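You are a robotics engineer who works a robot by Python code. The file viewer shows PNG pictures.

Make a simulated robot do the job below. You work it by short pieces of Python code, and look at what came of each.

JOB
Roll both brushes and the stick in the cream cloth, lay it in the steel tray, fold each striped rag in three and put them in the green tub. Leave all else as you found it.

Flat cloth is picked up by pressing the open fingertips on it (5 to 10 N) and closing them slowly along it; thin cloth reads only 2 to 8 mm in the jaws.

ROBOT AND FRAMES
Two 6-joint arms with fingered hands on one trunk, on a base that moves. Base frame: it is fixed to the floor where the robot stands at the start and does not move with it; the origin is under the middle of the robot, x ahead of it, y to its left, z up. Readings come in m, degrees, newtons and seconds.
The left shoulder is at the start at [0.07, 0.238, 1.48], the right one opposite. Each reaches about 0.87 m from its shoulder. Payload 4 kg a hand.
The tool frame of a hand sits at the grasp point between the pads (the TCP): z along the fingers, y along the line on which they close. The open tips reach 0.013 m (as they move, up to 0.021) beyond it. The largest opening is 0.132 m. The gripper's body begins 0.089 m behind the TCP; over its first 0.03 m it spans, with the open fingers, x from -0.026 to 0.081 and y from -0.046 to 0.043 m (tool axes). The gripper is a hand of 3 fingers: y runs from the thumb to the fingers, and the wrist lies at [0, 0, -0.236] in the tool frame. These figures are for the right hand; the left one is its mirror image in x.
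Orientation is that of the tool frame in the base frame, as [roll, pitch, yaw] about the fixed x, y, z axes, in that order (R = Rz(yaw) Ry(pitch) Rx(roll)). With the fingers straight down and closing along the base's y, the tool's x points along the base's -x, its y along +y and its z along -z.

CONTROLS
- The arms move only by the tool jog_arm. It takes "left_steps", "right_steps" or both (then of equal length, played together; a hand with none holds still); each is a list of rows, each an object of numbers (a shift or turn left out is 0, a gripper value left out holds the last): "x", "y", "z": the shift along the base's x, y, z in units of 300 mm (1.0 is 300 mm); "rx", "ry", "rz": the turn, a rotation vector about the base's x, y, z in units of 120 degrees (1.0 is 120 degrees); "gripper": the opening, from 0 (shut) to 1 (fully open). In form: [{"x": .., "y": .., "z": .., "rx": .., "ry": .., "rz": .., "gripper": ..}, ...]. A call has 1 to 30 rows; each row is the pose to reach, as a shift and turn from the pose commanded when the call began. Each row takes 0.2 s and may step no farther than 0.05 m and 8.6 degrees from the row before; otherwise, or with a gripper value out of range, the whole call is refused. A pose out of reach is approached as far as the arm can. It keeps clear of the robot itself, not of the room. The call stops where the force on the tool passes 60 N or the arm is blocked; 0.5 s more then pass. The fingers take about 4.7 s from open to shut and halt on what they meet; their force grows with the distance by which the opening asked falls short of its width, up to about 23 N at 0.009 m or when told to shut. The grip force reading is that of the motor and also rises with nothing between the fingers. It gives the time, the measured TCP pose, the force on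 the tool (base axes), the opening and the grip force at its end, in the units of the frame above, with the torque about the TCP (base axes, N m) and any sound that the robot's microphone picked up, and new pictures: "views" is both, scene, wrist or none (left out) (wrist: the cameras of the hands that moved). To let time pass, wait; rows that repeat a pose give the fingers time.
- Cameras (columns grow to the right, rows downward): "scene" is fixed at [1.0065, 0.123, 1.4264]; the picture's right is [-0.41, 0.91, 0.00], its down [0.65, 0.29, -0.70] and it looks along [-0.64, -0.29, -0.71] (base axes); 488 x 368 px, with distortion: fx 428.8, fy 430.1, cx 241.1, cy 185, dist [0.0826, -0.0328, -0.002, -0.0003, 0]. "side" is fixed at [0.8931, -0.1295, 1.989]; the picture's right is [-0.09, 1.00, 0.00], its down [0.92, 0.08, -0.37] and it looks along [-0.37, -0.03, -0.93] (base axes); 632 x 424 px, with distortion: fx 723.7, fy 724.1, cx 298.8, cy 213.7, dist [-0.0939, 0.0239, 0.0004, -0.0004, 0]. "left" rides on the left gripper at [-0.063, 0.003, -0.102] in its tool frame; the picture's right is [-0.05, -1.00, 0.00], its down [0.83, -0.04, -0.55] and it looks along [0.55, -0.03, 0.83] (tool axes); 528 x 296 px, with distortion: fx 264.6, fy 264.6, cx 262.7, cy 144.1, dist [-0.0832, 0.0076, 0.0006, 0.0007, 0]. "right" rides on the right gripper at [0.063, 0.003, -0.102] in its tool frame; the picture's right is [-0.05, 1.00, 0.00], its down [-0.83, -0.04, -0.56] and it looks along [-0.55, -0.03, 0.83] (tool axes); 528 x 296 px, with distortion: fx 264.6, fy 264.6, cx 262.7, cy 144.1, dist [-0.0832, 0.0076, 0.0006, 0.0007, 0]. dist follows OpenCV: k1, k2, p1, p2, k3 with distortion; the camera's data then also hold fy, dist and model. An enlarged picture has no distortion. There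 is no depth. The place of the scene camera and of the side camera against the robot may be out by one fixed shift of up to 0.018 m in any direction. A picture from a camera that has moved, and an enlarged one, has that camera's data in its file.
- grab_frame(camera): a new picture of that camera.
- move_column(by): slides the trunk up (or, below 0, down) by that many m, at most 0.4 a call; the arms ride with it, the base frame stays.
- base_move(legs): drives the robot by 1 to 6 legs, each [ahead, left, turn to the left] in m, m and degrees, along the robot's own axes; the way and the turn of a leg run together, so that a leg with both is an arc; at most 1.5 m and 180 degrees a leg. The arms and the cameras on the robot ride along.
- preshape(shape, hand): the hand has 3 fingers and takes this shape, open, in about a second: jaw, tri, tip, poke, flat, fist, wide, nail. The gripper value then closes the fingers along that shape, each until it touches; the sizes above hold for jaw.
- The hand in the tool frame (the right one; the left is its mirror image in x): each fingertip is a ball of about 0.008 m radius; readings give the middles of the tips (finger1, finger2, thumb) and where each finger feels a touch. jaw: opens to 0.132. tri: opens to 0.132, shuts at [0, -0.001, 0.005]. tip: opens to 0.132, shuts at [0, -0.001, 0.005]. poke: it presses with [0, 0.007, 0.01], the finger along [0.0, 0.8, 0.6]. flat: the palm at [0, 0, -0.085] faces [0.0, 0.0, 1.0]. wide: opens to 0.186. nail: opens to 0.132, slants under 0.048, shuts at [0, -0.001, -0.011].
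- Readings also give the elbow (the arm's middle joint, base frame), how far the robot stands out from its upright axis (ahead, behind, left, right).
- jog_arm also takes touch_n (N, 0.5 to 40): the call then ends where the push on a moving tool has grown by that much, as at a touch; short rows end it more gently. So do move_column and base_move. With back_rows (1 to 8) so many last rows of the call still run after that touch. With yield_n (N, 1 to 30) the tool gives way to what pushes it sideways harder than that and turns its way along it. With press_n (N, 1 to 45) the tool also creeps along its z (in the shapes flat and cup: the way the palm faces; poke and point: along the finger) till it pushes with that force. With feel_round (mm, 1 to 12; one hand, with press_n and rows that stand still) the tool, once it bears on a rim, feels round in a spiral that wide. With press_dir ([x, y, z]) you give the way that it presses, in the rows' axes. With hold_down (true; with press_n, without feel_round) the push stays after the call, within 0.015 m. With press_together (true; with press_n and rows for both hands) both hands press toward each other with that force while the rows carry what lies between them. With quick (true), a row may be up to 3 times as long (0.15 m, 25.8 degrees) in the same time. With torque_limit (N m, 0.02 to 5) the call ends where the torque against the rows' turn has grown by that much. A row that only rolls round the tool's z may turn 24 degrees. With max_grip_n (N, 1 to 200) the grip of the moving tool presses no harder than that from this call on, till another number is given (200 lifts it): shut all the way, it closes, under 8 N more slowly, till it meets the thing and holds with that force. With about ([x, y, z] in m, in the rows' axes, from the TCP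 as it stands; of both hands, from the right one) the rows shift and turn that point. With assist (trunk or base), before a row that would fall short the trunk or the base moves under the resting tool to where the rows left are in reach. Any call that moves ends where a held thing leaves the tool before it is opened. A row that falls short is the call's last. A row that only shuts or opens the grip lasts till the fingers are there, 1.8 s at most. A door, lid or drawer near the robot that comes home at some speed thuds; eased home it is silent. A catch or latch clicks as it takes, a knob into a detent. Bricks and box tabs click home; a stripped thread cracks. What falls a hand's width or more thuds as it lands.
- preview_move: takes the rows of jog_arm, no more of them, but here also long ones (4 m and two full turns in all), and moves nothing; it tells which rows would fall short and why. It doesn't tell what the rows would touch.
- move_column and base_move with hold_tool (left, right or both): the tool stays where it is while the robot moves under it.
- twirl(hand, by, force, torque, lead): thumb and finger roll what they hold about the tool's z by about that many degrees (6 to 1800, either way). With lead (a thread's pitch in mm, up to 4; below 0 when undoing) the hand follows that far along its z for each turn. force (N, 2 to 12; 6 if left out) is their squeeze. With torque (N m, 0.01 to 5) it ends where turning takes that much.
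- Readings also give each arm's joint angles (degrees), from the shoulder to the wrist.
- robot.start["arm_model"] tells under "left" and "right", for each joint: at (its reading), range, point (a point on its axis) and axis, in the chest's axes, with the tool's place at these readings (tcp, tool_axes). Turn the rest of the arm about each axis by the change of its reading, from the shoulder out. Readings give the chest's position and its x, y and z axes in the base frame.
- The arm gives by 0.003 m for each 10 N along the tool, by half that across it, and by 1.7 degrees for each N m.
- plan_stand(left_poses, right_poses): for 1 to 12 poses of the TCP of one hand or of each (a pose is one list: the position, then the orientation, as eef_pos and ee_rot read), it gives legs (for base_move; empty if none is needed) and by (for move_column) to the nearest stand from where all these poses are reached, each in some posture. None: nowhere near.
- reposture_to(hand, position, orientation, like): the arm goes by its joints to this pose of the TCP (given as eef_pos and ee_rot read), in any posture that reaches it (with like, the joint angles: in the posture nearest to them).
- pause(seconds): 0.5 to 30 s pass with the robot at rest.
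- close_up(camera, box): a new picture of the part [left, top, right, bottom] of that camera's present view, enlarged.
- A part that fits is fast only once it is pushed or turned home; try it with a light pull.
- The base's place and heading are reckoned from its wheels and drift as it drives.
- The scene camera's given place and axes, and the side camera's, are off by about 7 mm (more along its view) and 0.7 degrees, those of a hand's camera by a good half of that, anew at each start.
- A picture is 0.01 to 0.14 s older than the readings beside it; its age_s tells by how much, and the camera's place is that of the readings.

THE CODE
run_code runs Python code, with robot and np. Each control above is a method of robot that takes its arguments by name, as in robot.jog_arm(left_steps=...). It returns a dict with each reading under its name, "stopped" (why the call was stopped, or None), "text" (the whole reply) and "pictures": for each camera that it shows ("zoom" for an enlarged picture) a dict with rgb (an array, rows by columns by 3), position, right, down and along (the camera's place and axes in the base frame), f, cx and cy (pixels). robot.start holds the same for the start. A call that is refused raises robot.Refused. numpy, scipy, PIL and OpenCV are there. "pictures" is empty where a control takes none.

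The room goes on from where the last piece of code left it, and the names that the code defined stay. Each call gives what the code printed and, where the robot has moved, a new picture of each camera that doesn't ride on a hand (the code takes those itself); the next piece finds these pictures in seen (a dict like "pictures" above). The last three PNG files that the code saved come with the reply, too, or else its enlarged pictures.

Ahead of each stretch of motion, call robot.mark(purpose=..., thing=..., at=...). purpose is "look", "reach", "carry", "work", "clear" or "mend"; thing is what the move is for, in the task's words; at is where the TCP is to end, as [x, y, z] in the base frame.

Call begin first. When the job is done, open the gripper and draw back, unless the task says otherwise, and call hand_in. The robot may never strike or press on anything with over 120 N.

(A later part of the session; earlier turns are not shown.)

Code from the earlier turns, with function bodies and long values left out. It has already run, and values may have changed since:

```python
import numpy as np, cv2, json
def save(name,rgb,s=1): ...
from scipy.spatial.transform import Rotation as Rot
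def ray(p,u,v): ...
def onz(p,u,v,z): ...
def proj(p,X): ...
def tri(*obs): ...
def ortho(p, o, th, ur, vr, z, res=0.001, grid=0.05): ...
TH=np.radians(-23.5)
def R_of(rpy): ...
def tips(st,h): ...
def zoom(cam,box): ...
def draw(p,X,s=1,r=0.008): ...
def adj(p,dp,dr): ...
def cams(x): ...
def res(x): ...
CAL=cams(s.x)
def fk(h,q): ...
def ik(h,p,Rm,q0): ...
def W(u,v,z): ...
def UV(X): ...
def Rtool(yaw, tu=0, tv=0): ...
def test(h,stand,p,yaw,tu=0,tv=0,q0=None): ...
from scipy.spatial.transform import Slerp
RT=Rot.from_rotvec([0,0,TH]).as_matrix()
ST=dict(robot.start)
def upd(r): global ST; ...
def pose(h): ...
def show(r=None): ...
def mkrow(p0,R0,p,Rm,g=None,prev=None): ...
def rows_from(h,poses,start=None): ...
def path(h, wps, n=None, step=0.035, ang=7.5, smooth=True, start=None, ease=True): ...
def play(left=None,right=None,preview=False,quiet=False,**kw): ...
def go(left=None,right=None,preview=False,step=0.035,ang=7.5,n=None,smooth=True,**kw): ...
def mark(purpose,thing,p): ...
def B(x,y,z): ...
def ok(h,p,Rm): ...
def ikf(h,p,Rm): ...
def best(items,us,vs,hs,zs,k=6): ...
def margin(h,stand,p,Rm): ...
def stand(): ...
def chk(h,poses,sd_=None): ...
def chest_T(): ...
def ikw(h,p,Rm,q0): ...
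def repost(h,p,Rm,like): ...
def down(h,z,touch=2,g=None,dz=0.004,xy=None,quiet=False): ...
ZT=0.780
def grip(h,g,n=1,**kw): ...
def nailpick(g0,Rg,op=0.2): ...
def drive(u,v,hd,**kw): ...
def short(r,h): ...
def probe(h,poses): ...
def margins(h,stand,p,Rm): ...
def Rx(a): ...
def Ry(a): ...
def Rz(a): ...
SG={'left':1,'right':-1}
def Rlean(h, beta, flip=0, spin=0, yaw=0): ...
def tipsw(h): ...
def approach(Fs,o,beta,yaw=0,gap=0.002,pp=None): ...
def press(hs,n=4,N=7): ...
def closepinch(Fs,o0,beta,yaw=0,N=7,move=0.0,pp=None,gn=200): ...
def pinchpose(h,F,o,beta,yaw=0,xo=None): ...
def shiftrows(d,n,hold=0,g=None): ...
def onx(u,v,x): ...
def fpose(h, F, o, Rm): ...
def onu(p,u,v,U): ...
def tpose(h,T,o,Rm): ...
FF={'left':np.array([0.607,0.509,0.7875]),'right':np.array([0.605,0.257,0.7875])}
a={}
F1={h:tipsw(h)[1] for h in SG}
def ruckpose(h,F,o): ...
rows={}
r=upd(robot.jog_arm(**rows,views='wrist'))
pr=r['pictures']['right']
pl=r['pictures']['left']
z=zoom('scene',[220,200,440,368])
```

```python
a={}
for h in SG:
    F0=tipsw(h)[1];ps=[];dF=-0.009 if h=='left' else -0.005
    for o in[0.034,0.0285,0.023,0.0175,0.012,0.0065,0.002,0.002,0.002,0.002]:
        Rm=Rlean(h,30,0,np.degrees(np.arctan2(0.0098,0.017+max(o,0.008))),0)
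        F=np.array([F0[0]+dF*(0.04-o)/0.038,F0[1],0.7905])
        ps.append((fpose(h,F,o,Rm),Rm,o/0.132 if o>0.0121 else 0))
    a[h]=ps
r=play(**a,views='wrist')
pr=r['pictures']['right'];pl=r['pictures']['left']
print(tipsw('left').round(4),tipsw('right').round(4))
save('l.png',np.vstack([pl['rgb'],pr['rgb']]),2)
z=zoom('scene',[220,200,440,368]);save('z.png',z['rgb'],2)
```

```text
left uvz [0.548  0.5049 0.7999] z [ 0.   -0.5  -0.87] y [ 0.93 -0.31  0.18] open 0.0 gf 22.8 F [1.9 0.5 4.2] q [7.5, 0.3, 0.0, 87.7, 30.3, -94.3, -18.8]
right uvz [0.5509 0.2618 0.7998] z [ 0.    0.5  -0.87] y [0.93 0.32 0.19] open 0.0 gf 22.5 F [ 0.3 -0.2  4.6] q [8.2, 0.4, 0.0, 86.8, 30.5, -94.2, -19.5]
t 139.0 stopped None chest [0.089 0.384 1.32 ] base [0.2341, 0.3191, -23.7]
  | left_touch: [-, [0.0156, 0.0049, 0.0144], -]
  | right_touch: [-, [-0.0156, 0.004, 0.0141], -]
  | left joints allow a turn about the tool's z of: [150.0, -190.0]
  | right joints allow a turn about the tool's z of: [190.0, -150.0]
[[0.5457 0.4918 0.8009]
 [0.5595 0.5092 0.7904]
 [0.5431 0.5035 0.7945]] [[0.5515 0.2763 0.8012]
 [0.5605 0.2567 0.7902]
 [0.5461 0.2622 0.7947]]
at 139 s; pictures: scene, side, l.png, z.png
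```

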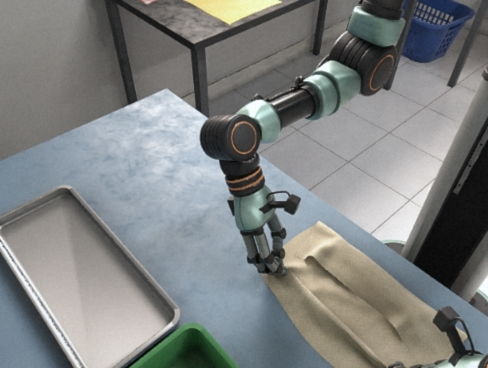

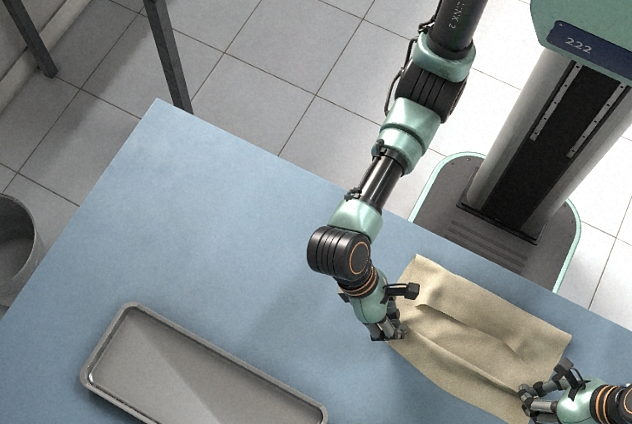

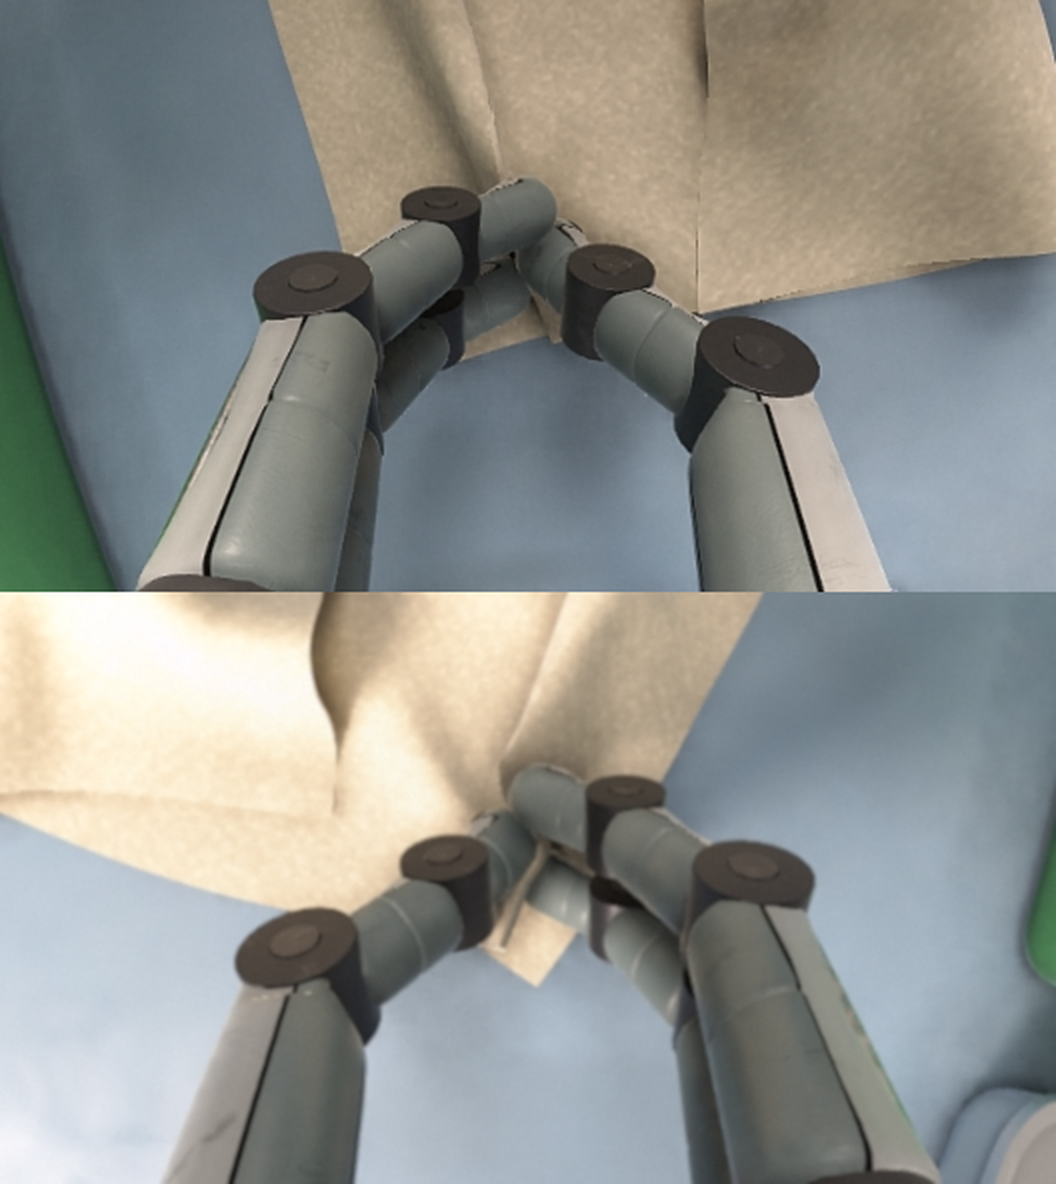

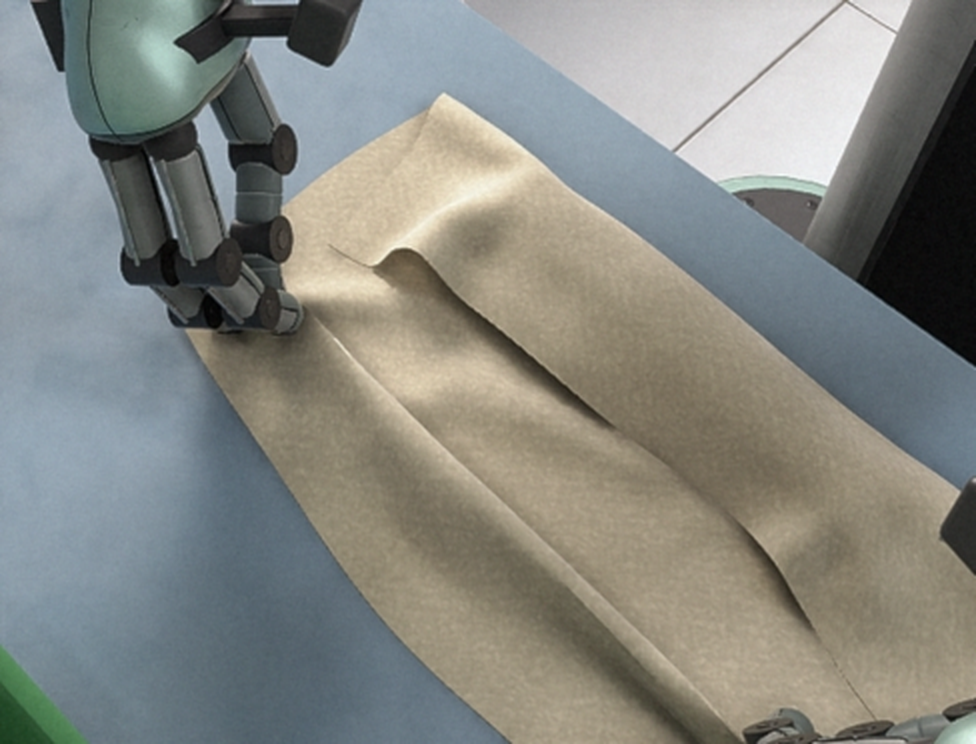

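```python
PZ={h:pose(h) for h in SG}
a={h:[(PZ[h][0]+[-0.001,0,0.012],Ry(-3)@PZ[h][1],None),(PZ[h][0]+[-0.004,0,0.028],Ry(-8)@PZ[h][1],None)] for h in SG}
mark('work','cream cloth',(0.395,0.262,0.80))
r=go(**a,step=0.008,views='wrist')
pr=r['pictures']['right'];pl=r['pictures']['left']
save('l.png',np.vstack([pl['rgb'],pr['rgb']]),2)
z=zoom('scene',[220,200,470,368]);save('z.png',z['rgb'],2)
z=zoom('side',[345,235,615,424]);save('z2.png',z['rgb'],2)
```

```text
left uvz [0.5433 0.505  0.8266] z [ 0.12 -0.49 -0.86] y [ 0.9  -0.32  0.31] open 0.0 gf 10.5 F [1.2 0.6 1.8] q [1.8, 0.2, 0.0, 99.0, 29.9, -92.3, -19.9]
right uvz [0.5462 0.2615 0.8273] z [ 0.12  0.5  -0.86] y [0.89 0.32 0.31] open 0.0 gf 10.3 F [-0.8 -0.2  0.5] q [2.5, 0.4, 0.0, 98.2, 30.5, -92.3, -20.5]
t 140.8 stopped None chest [0.089 0.384 1.32 ] base [0.234, 0.3191, -23.7]
  | left joints allow a turn about the tool's z of: [150.0, -190.0]
  | right joints allow a turn about the tool's z of: [190.0, -150.0]
at 141 s; pictures: scene, side, l.png, z.png, z2.png
```

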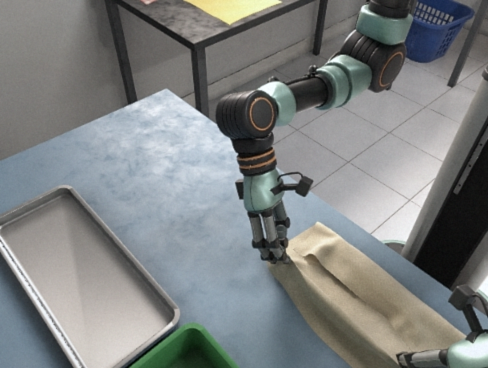

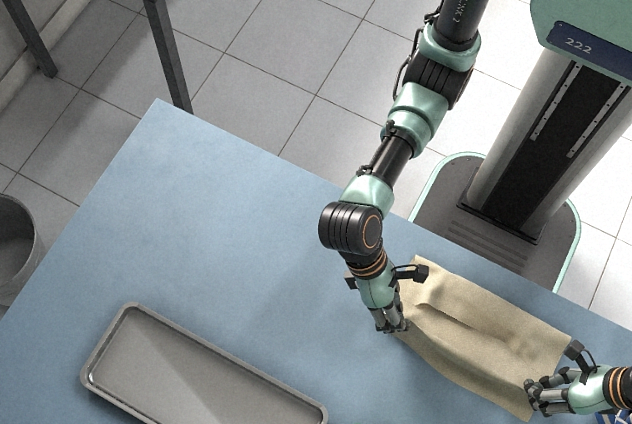

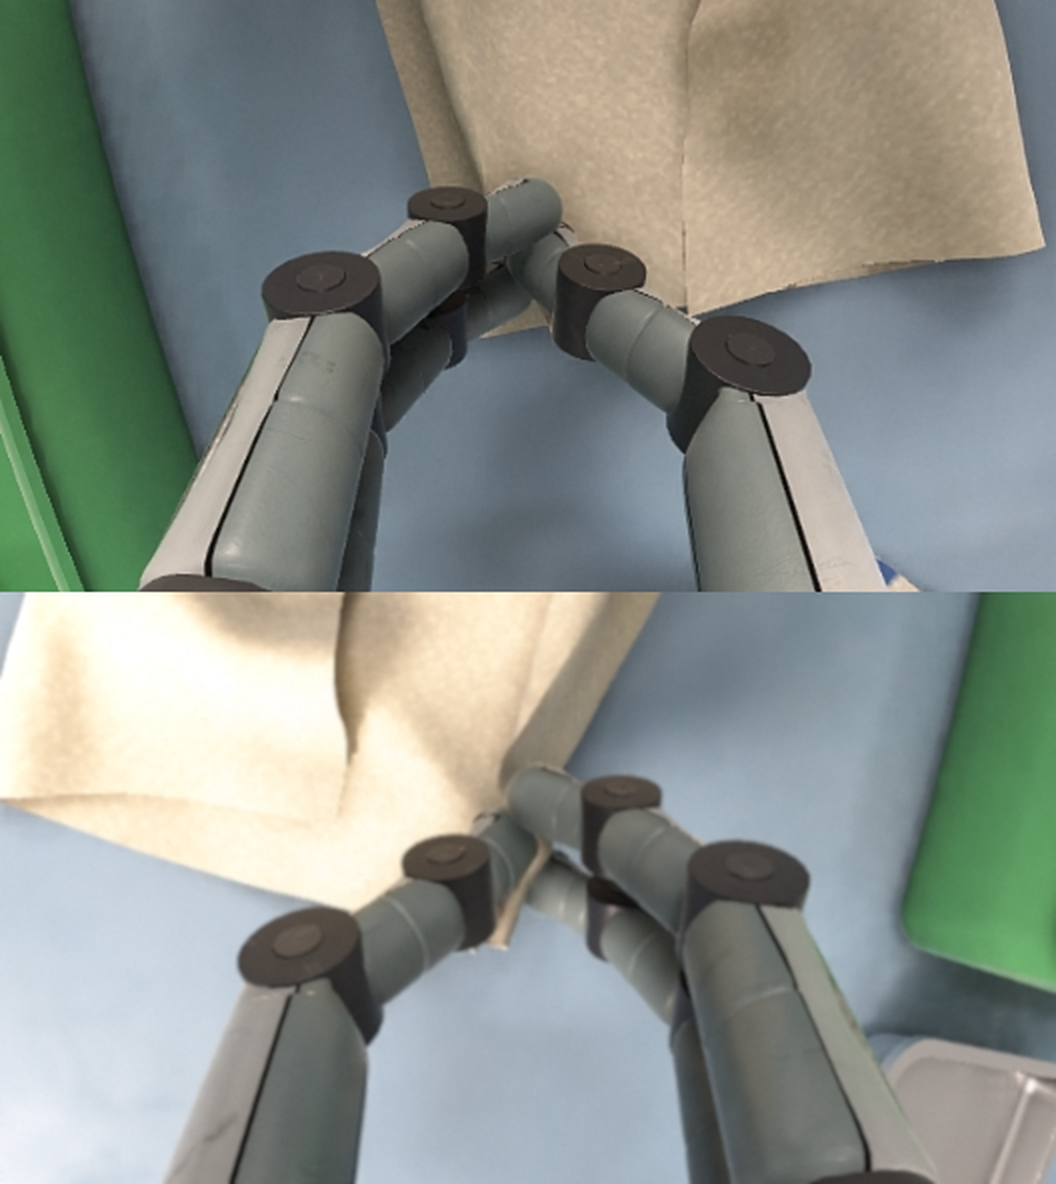

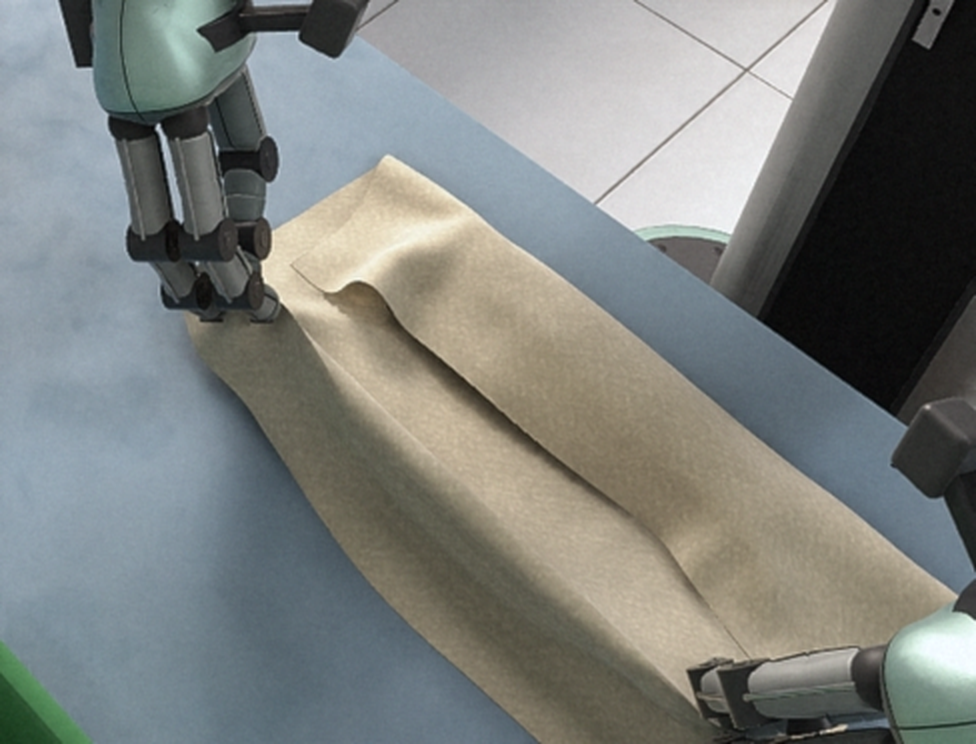

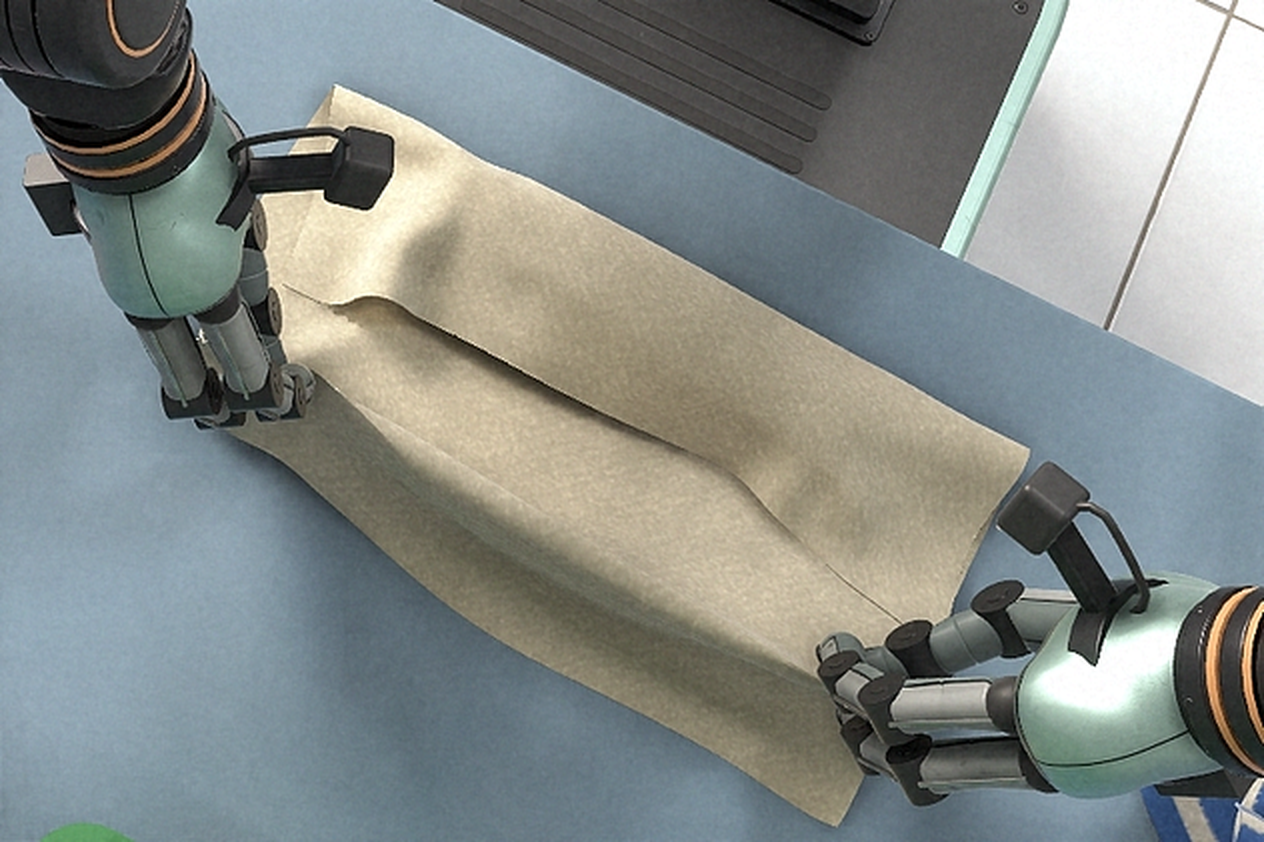

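```python
arc=[(0.531,0.845,-15),(0.511,0.861,-23),(0.488,0.871,-31),(0.464,0.874,-39),(0.441,0.870,-47),(0.419,0.858,-55),(0.401,0.840,-63),(0.390,0.821,-70),(0.386,0.805,-74)]
a={h:[((u,PZ[h][0][1],z),Ry(f)@PZ[h][1],None) for u,z,f in arc] for h in SG}
for h in SG: print(chk(h,a[h]))
r=go(**a,step=0.016,ang=7,preview=True)
if 'every row' in r['text']:
    r=go(**a,step=0.016,ang=7,views='wrist')
    pr=r['pictures']['right'];pl=r['pictures']['left']
    print(tipsw('left').round(4),tipsw('right').round(4))
    save('l.png',np.vstack([pl['rgb'],pr['rgb']]),2)
    z=zoom('scene',[270,190,488,360]);save('z.png',z['rgb'],2)
    z=zoom('side',[385,215,615,375]);save('z2.png',z['rgb'],2)
```

```text
(0.03, 'ring', 3)
(0.03, 'ring', 3)
every row is in reach
left fingertips at the last pose, as now bent (base frame): [[0.548, 0.299, 0.803], [0.569, 0.308, 0.812], [0.558, 0.307, 0.802]]
right fingertips at the last pose, as now bent (base frame): [[0.463, 0.1, 0.804], [0.467, 0.077, 0.811], [0.462, 0.086, 0.799]]
left uvz [0.3826 0.5049 0.8083] z [ 0.83 -0.5  -0.24] y [ 0.08 -0.32  0.95] open 0.0 gf 17.4 F [-0.4 -1.5 11.7] q [-45.3, 0.2, 0.0, 99.3, 120.9, -35.2, -147.3]
right uvz [0.383  0.2617 0.8085] z [ 0.83  0.5  -0.24] y [0.08 0.32 0.95] open 0.0 gf 18.0 F [-4.7  0.7 10.3] q [-45.1, 0.5, 0.0, 99.1, 121.1, -35.6, -147.5]
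t 144.3 stopped None chest [0.083 0.384 1.321] base [0.2339, 0.3192, -23.7]
  | left_touch: [-, -, [0.0002, -0.0368, -0.0264]]
  | right_touch: [-, -, [-0.0004, -0.037, -0.0252]]
  | left joints allow a turn about the tool's z of: [20.0, -320.0]
  | right joints allow a turn about the tool's z of: [320.0, -20.0]
[[0.3798 0.4921 0.8055]
 [0.3949 0.5087 0.8153]
 [0.3862 0.5037 0.8046]] [[0.3815 0.2763 0.8086]
 [0.3965 0.2568 0.8155]
 [0.388  0.263  0.8022]]
at 145 s; pictures: scene, side, l.png, z.png, z2.png
```

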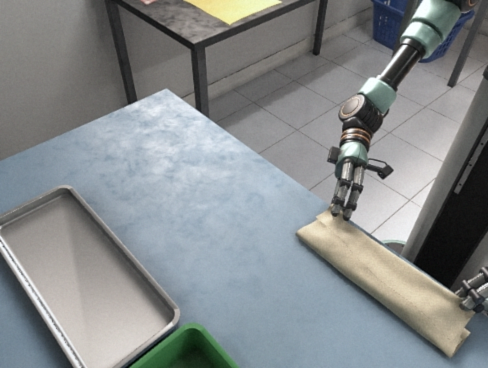

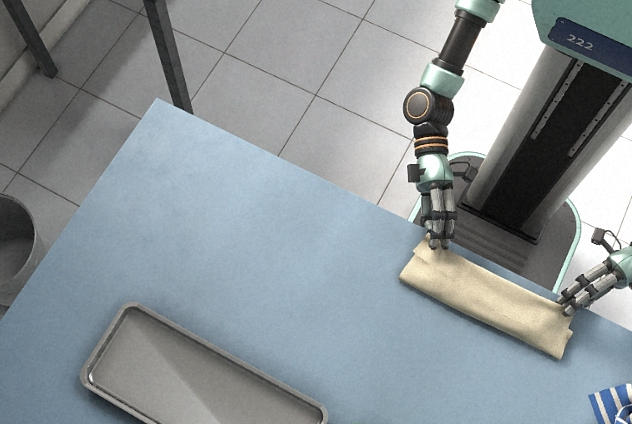

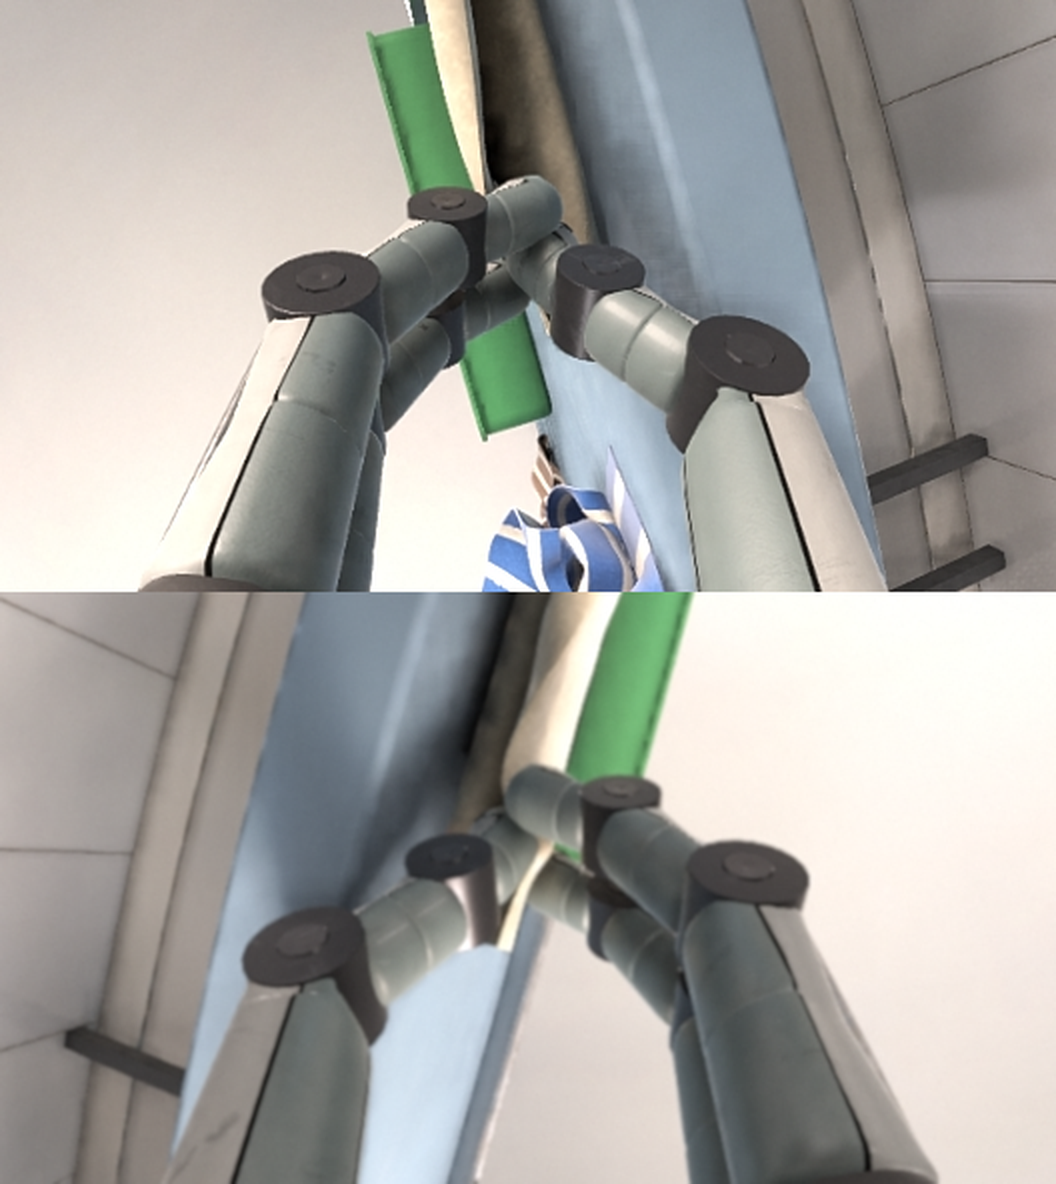

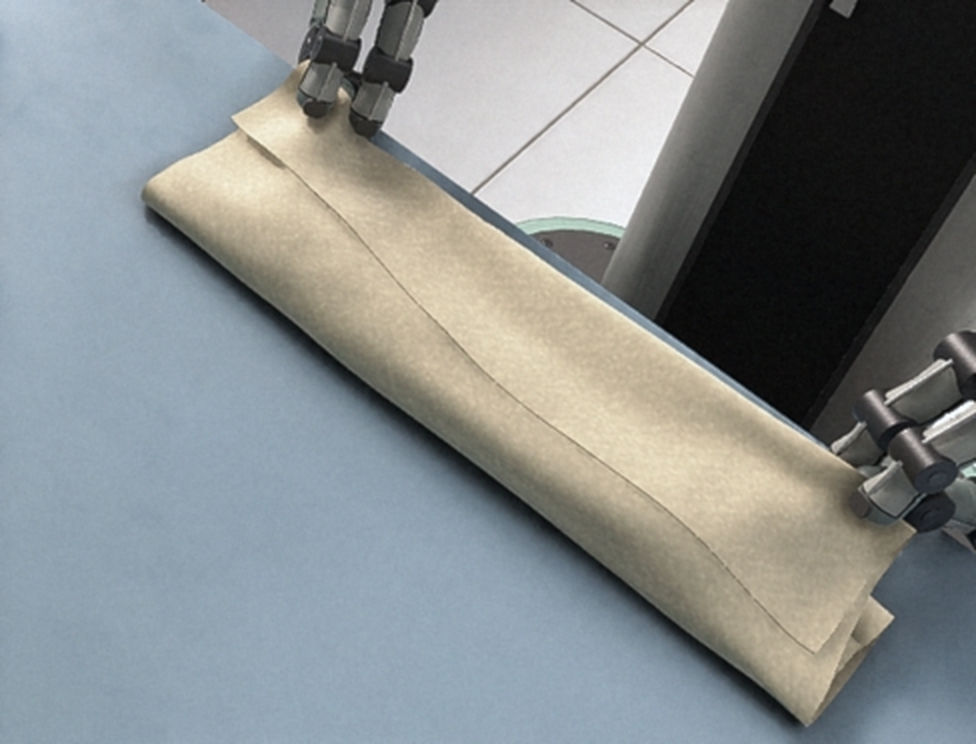

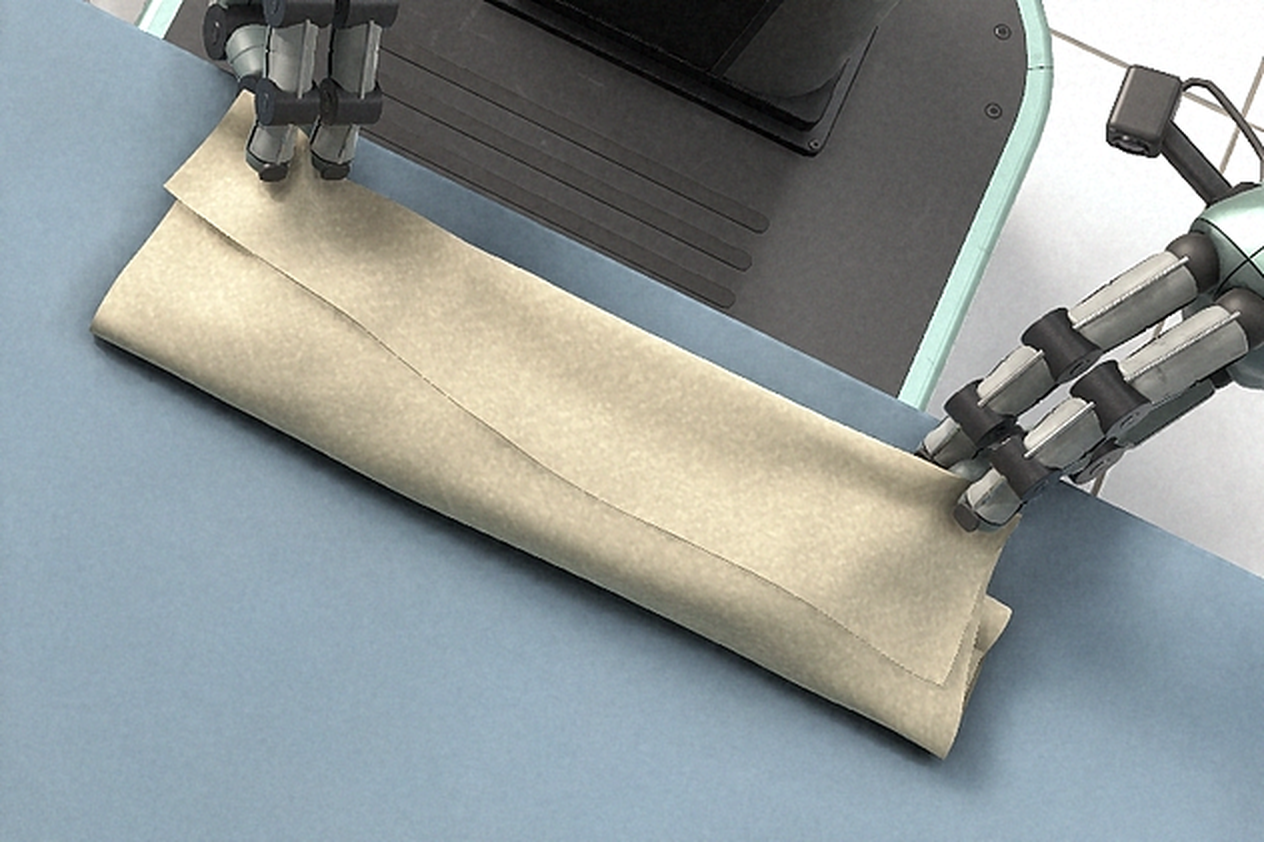

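```python
KO=[0,0.037,0.0493,0.1318]
TD=np.array([onx(*t,0.012)[1:] for t in((427,266),(347,273),(325,275),(183,287))]);TM=np.array([onx(*t,0.0128)[1:] for t in((278,353),(192,372),(172,380),(155,383))])
FD=np.array([onx(*t,0.0225)[1:] for t in((650,200),(730,200),(760,200),(888,208))]);FM=np.array([onx(*t,0.0235)[1:] for t in((790,277),(870,288),(890,292),(940,300))])
print(TM.round(4),FM.round(4))
def handpts(o):
    f=lambda A:np.array([np.interp(o,KO,A[:,0]),np.interp(o,KO,A[:,1])]);out=[]
    for xs,ch,rr in(([0],[np.array([-0.009-o/2,0.004]),f(TD),f(TM),np.array([-0.032,-0.092])],[0.0108,0.012,0.0135,0.014]),([-0.012,0.012],[np.array([0.008+o/2,0.005]),f(FD),f(FM),np.array([0.032,-0.092])],[0.0095,0.011,0.012,0.013])):
        for x in xs:
            for k in range(3):
                for t in np.linspace(0,1,5): out.append([x,*(ch[k]+(ch[k+1]-ch[k])*t),rr[k]+(rr[k+1]-rr[k])*t])
    for z,r_ in((-0.115,0.045),(-0.16,0.042),(-0.2,0.05),(-0.236,0.06)): out.append([0,0,z,r_])
    return np.array(out)
UE=0.361
def clear(h,p,Rm,o):
    H=handpts(o);H=np.vstack([H,[-SG[h]*0.066,0.003,-0.105,0.02]]);X=np.array(p)+H[:,:3]@Rm.T
    du=np.maximum(UE-X[:,0],0);dz=np.maximum(np.maximum(X[:,2]-ZT,0.749-X[:,2]),0)
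    return float((np.hypot(du,dz)-H[:,3]).min())
def clears(h,ps,o0=None):
    o=ST[h+'_opening'] if o0 is None else o0;out=[]
    for p,Rm,g in ps:
        if g is not None: o=o+np.clip(g*0.132-o,-0.0057,0.0057)
        out.append(clear(h,p,Rm,o))
    return np.round(np.array(out)*1000).astype(int).tolist()
print('now',[round(clear(h,*pose(h),0),4) for h in SG])
a={}
for h in SG:
    v=PZ[h][0][1];Rr_=lambda f:Ry(f)@PZ[h][1]
    a[h]=[(np.array([u,v,z]),Rr_(f),g) for u,z,f,g in((0.385,0.809,-69,None),(0.383,0.808,-63,None),(0.381,0.807,-58,None),(0.381,0.809,-57,0.05),(0.381,0.812,-56,0.09),(0.377,0.814,-55,0.125),(0.367,0.815,-53,0.16),(0.355,0.815,-50,0.2),(0.345,0.816,-47,0.24))]
    print(chk(h,a[h]),clears(h,a[h]))
```

```text
[[-0.0376 -0.0412]
 [-0.0499 -0.045 ]
 [-0.0523 -0.0467]
 [-0.0547 -0.0473]] [[ 0.037  -0.0424]
 [ 0.0465 -0.0458]
 [ 0.0486 -0.0469]
 [ 0.0542 -0.0492]]
now [-0.003, -0.0032]
(0.043, 'ring', 8) [-1, 3, 5, 6, 6, 6, 5, 9, 18]
(0.043, 'ring', 8) [-1, 3, 5, 5, 6, 6, 5, 9, 18]
at 145 s; pictures: none, as the robot has not moved
```

```python
mark('clear','cream cloth',(0.345,0.262,0.816))
rows={h+'_steps':rows_from(h,a[h],(np.array([0.386,PZ[h][0][1],0.805]),Ry(-74)@PZ[h][1])) for h in SG}
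r=upd(robot.jog_arm(**rows,views='wrist'));show(r)
pr=r['pictures']['right'];pl=r['pictures']['left']
save('l.png',np.vstack([pl['rgb'],pr['rgb']]),2)
z=zoom('scene',[270,190,488,360]);save('z.png',z['rgb'],2)
z=zoom('side',[385,215,615,375])
def sideo(z,ur,vr,zz,res=0.0003,grid=0.02,off=(0.001,0.0075,0)):
    q=adj(z,*CAL['side']);q['position']=q['position']+RT@np.array(off);return ortho(q,[0,0],TH,ur,vr,zz,res=res,grid=grid)
save('o1.png',sideo(z,(0.33,0.52),(0.20,0.56),0.795))
```

```text
left uvz [0.3449 0.5047 0.8172] z [ 0.64 -0.5  -0.59] y [ 0.5  -0.31  0.81] open 0.0316 gf 0.1 F [2.2 0.1 1.8] q [-53.8, 0.5, 0.0, 120.6, 60.3, -35.0, -75.7]
right uvz [0.3443 0.2621 0.816 ] z [ 0.63  0.5  -0.59] y [0.5  0.32 0.81] open 0.031 gf 0.2 F [-0.9 -0.3  0. ] q [-53.5, 0.9, 0.0, 120.5, 60.3, -35.3, -75.6]
t 147.6 stopped None chest [0.086 0.384 1.32 ] base [0.2341, 0.3191, -23.7]
  | left joints allow a turn about the tool's z of: [90.0, -240.0]
  | right joints allow a turn about the tool's z of: [240.0, -90.0]
at 148 s; pictures: scene, side, l.png, z.png, o1.png
```

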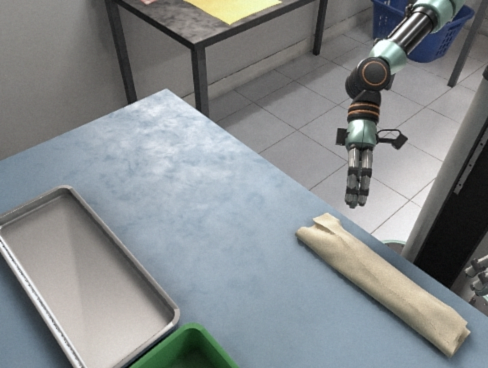

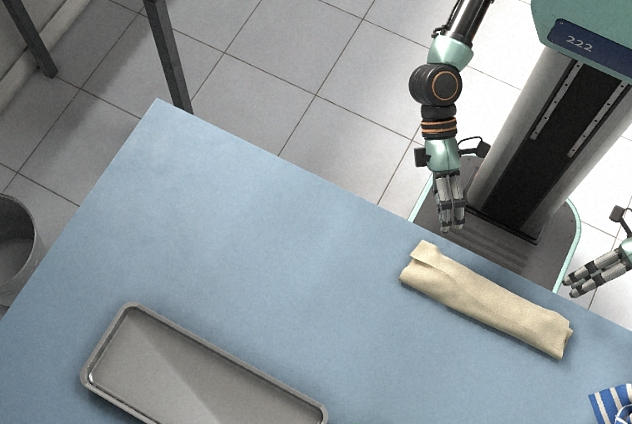

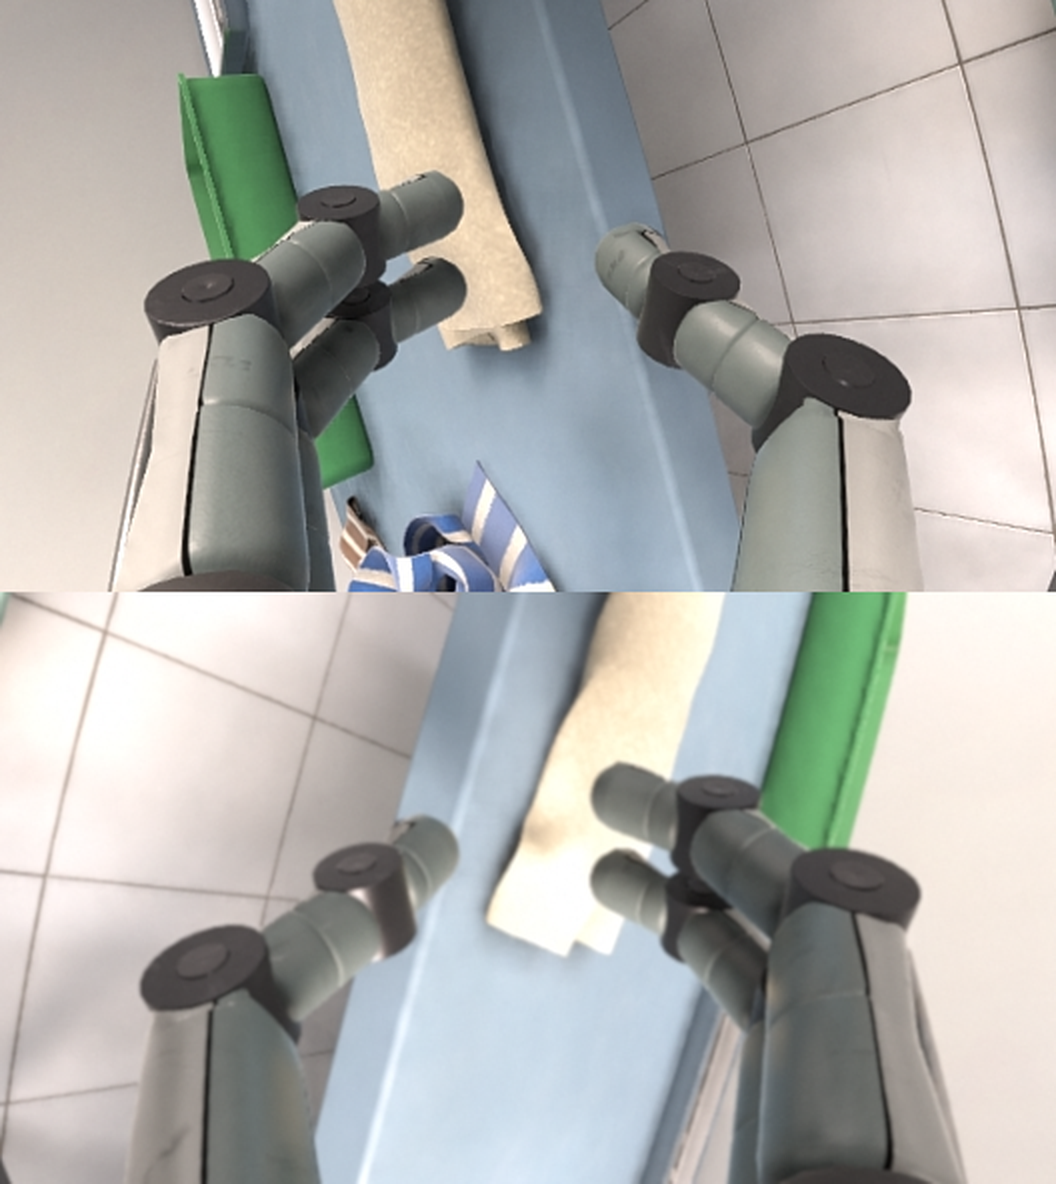

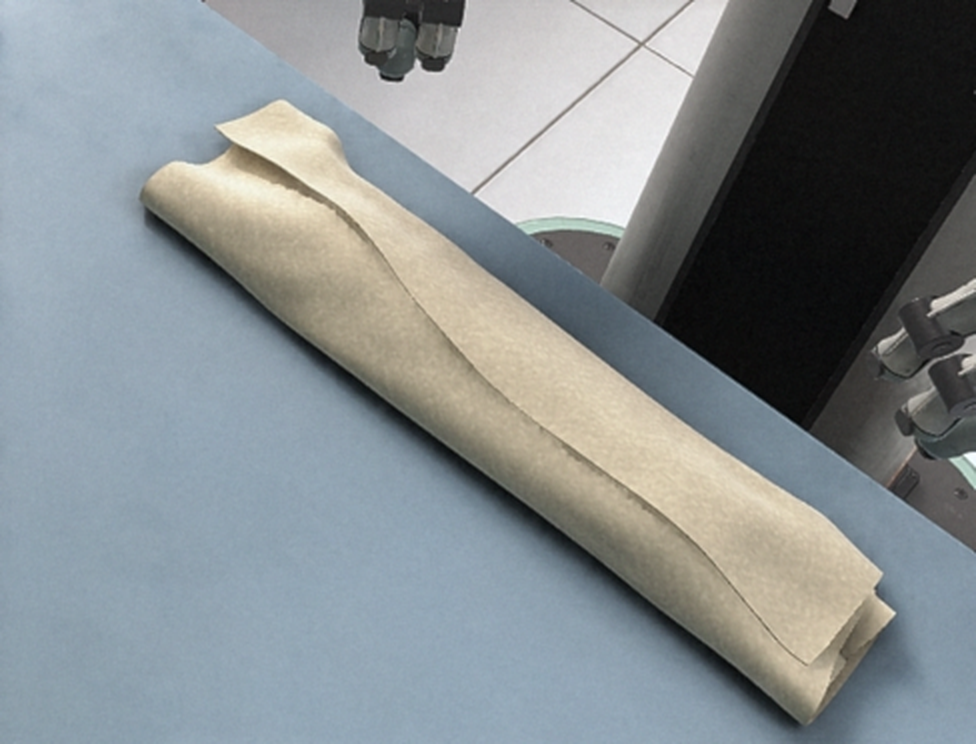

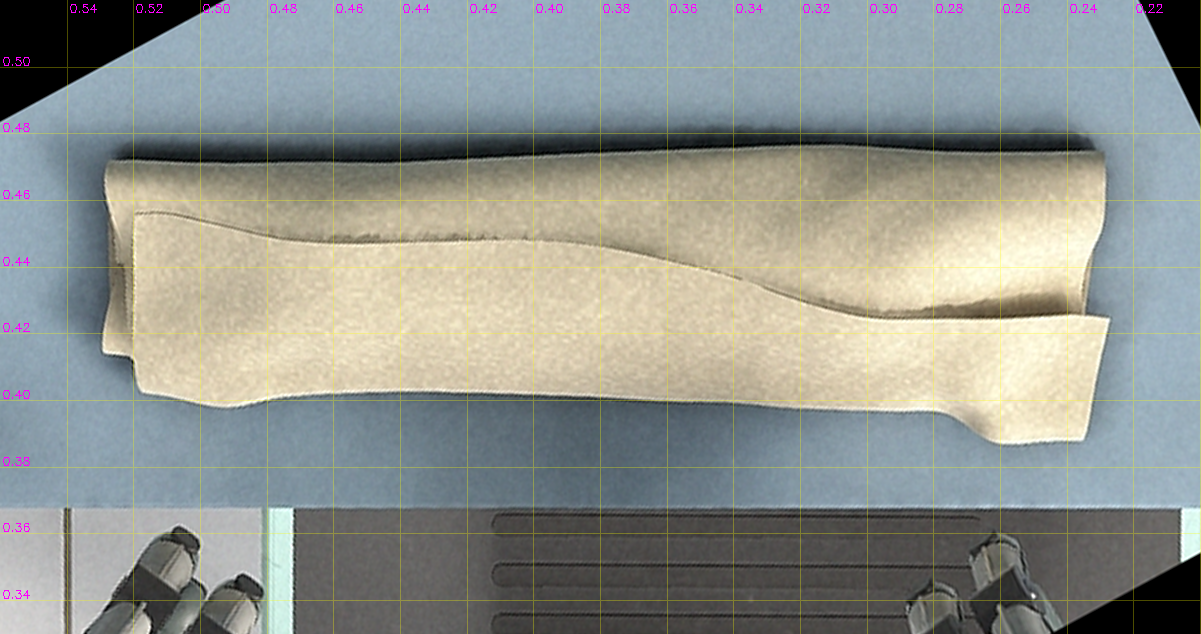

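```python
FF={'left':np.array([0.444,0.504,0.794]),'right':np.array([0.4155,0.262,0.794])}
a={}
for h in SG:
    F0=tipsw(h)[1];R0=pose(h)[1];R1=Rlean(h,40,-22);sl=Slerp([0,1],Rot.from_matrix([R0,R1]));ps=[];n=21
    for i in range(n):
        t=(i+1)/n;o=min(0.132,0.031+0.0056*(i+1));Rm=sl(min(1,t*1.4)).as_matrix()
        F=F0+(FF[h]-F0)*min(1,(t*1.25))**1.5;F[2]=np.interp(t,[0,0.7,0.82,1],[F0[2],0.832,0.822,0.794])
        ps.append((fpose(h,F,o,Rm),Rm,o/0.132))
    a[h]=ps;print(chk(h,ps),clears(h,ps))
r=play(**a,preview=True)
if 'every row' in r['text'] and min(min(clears(h,a[h])) for h in SG)>2:
    mark('reach','cream cloth',a['right'][-1][0])
    play(**a,quiet=True)
    mark('work','cream cloth',(0.30,0.265,0.77))
    r=upd(robot.jog_arm(left_steps=[{'x':0.0}]*4+shiftrows([-0.035,0,0],6),right_steps=[{'x':0.0}]*4+shiftrows([-0.018,0,0],6),press_n=4,press_dir=[0,0,-1],views='wrist'));show(r)
    pr=r['pictures']['right'];pl=r['pictures']['left']
    print(tipsw('left').round(4),tipsw('right').round(4))
    save('l.png',np.vstack([pl['rgb'],pr['rgb']]),2)
    z=zoom('scene',[270,190,488,360]);save('z.png',z['rgb'],2)
    z=zoom('side',[385,215,615,375]);save('o1.png',sideo(z,(0.33,0.52),(0.20,0.56),0.795))
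```

```text
(0.038, 'ring', 8) [20, 22, 24, 27, 29, 31, 33, 35, 37, 38, 40, 41, 42, 42, 41, 37, 33, 27, 19, 12, 5]
(0.036, 'ring', 11) [21, 24, 27, 30, 34, 37, 41, 42, 42, 42, 42, 42, 42, 42, 41, 37, 33, 27, 19, 12, 5]
every row is in reach
left fingertips at the last pose, as now bent (base frame): [[0.553, 0.289, 0.789], [0.565, 0.304, 0.774], [0.518, 0.315, 0.764]]
right fingertips at the last pose, as now bent (base frame): [[0.444, 0.112, 0.789], [0.443, 0.093, 0.775], [0.402, 0.12, 0.764]]
left uvz [0.3364 0.4985 0.7731] z [ 0.28 -0.64 -0.71] y [ 0.93 -0.    0.37] open 0.1318 gf 0.0 F [2.1 0.4 2.4] q [-40.2, 7.6, 0.0, 114.1, 52.4, -59.5, -24.3]
right uvz [0.3249 0.2677 0.7701] z [ 0.29  0.64 -0.71] y [0.92 0.   0.38] open 0.1321 gf 0.1 F [-0.3 -1.2  3.1] q [-42.0, 7.8, 0.0, 114.0, 53.5, -57.8, -26.4]
t 154.7 stopped None chest [0.087 0.384 1.32 ] base [0.2341, 0.3191, -23.7]
  | left joints allow a turn about the tool's z of: [140.0, -190.0]
  | right joints allow a turn about the tool's z of: [190.0, -140.0]
[[0.4038 0.485  0.8038]
 [0.4086 0.5048 0.7904]
 [0.2677 0.4962 0.743 ]] [[0.3919 0.2805 0.8017]
 [0.3999 0.2615 0.7877]
 [0.2555 0.27   0.739 ]]
at 155 s; pictures: scene, side, l.png, z.png, o1.png
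```

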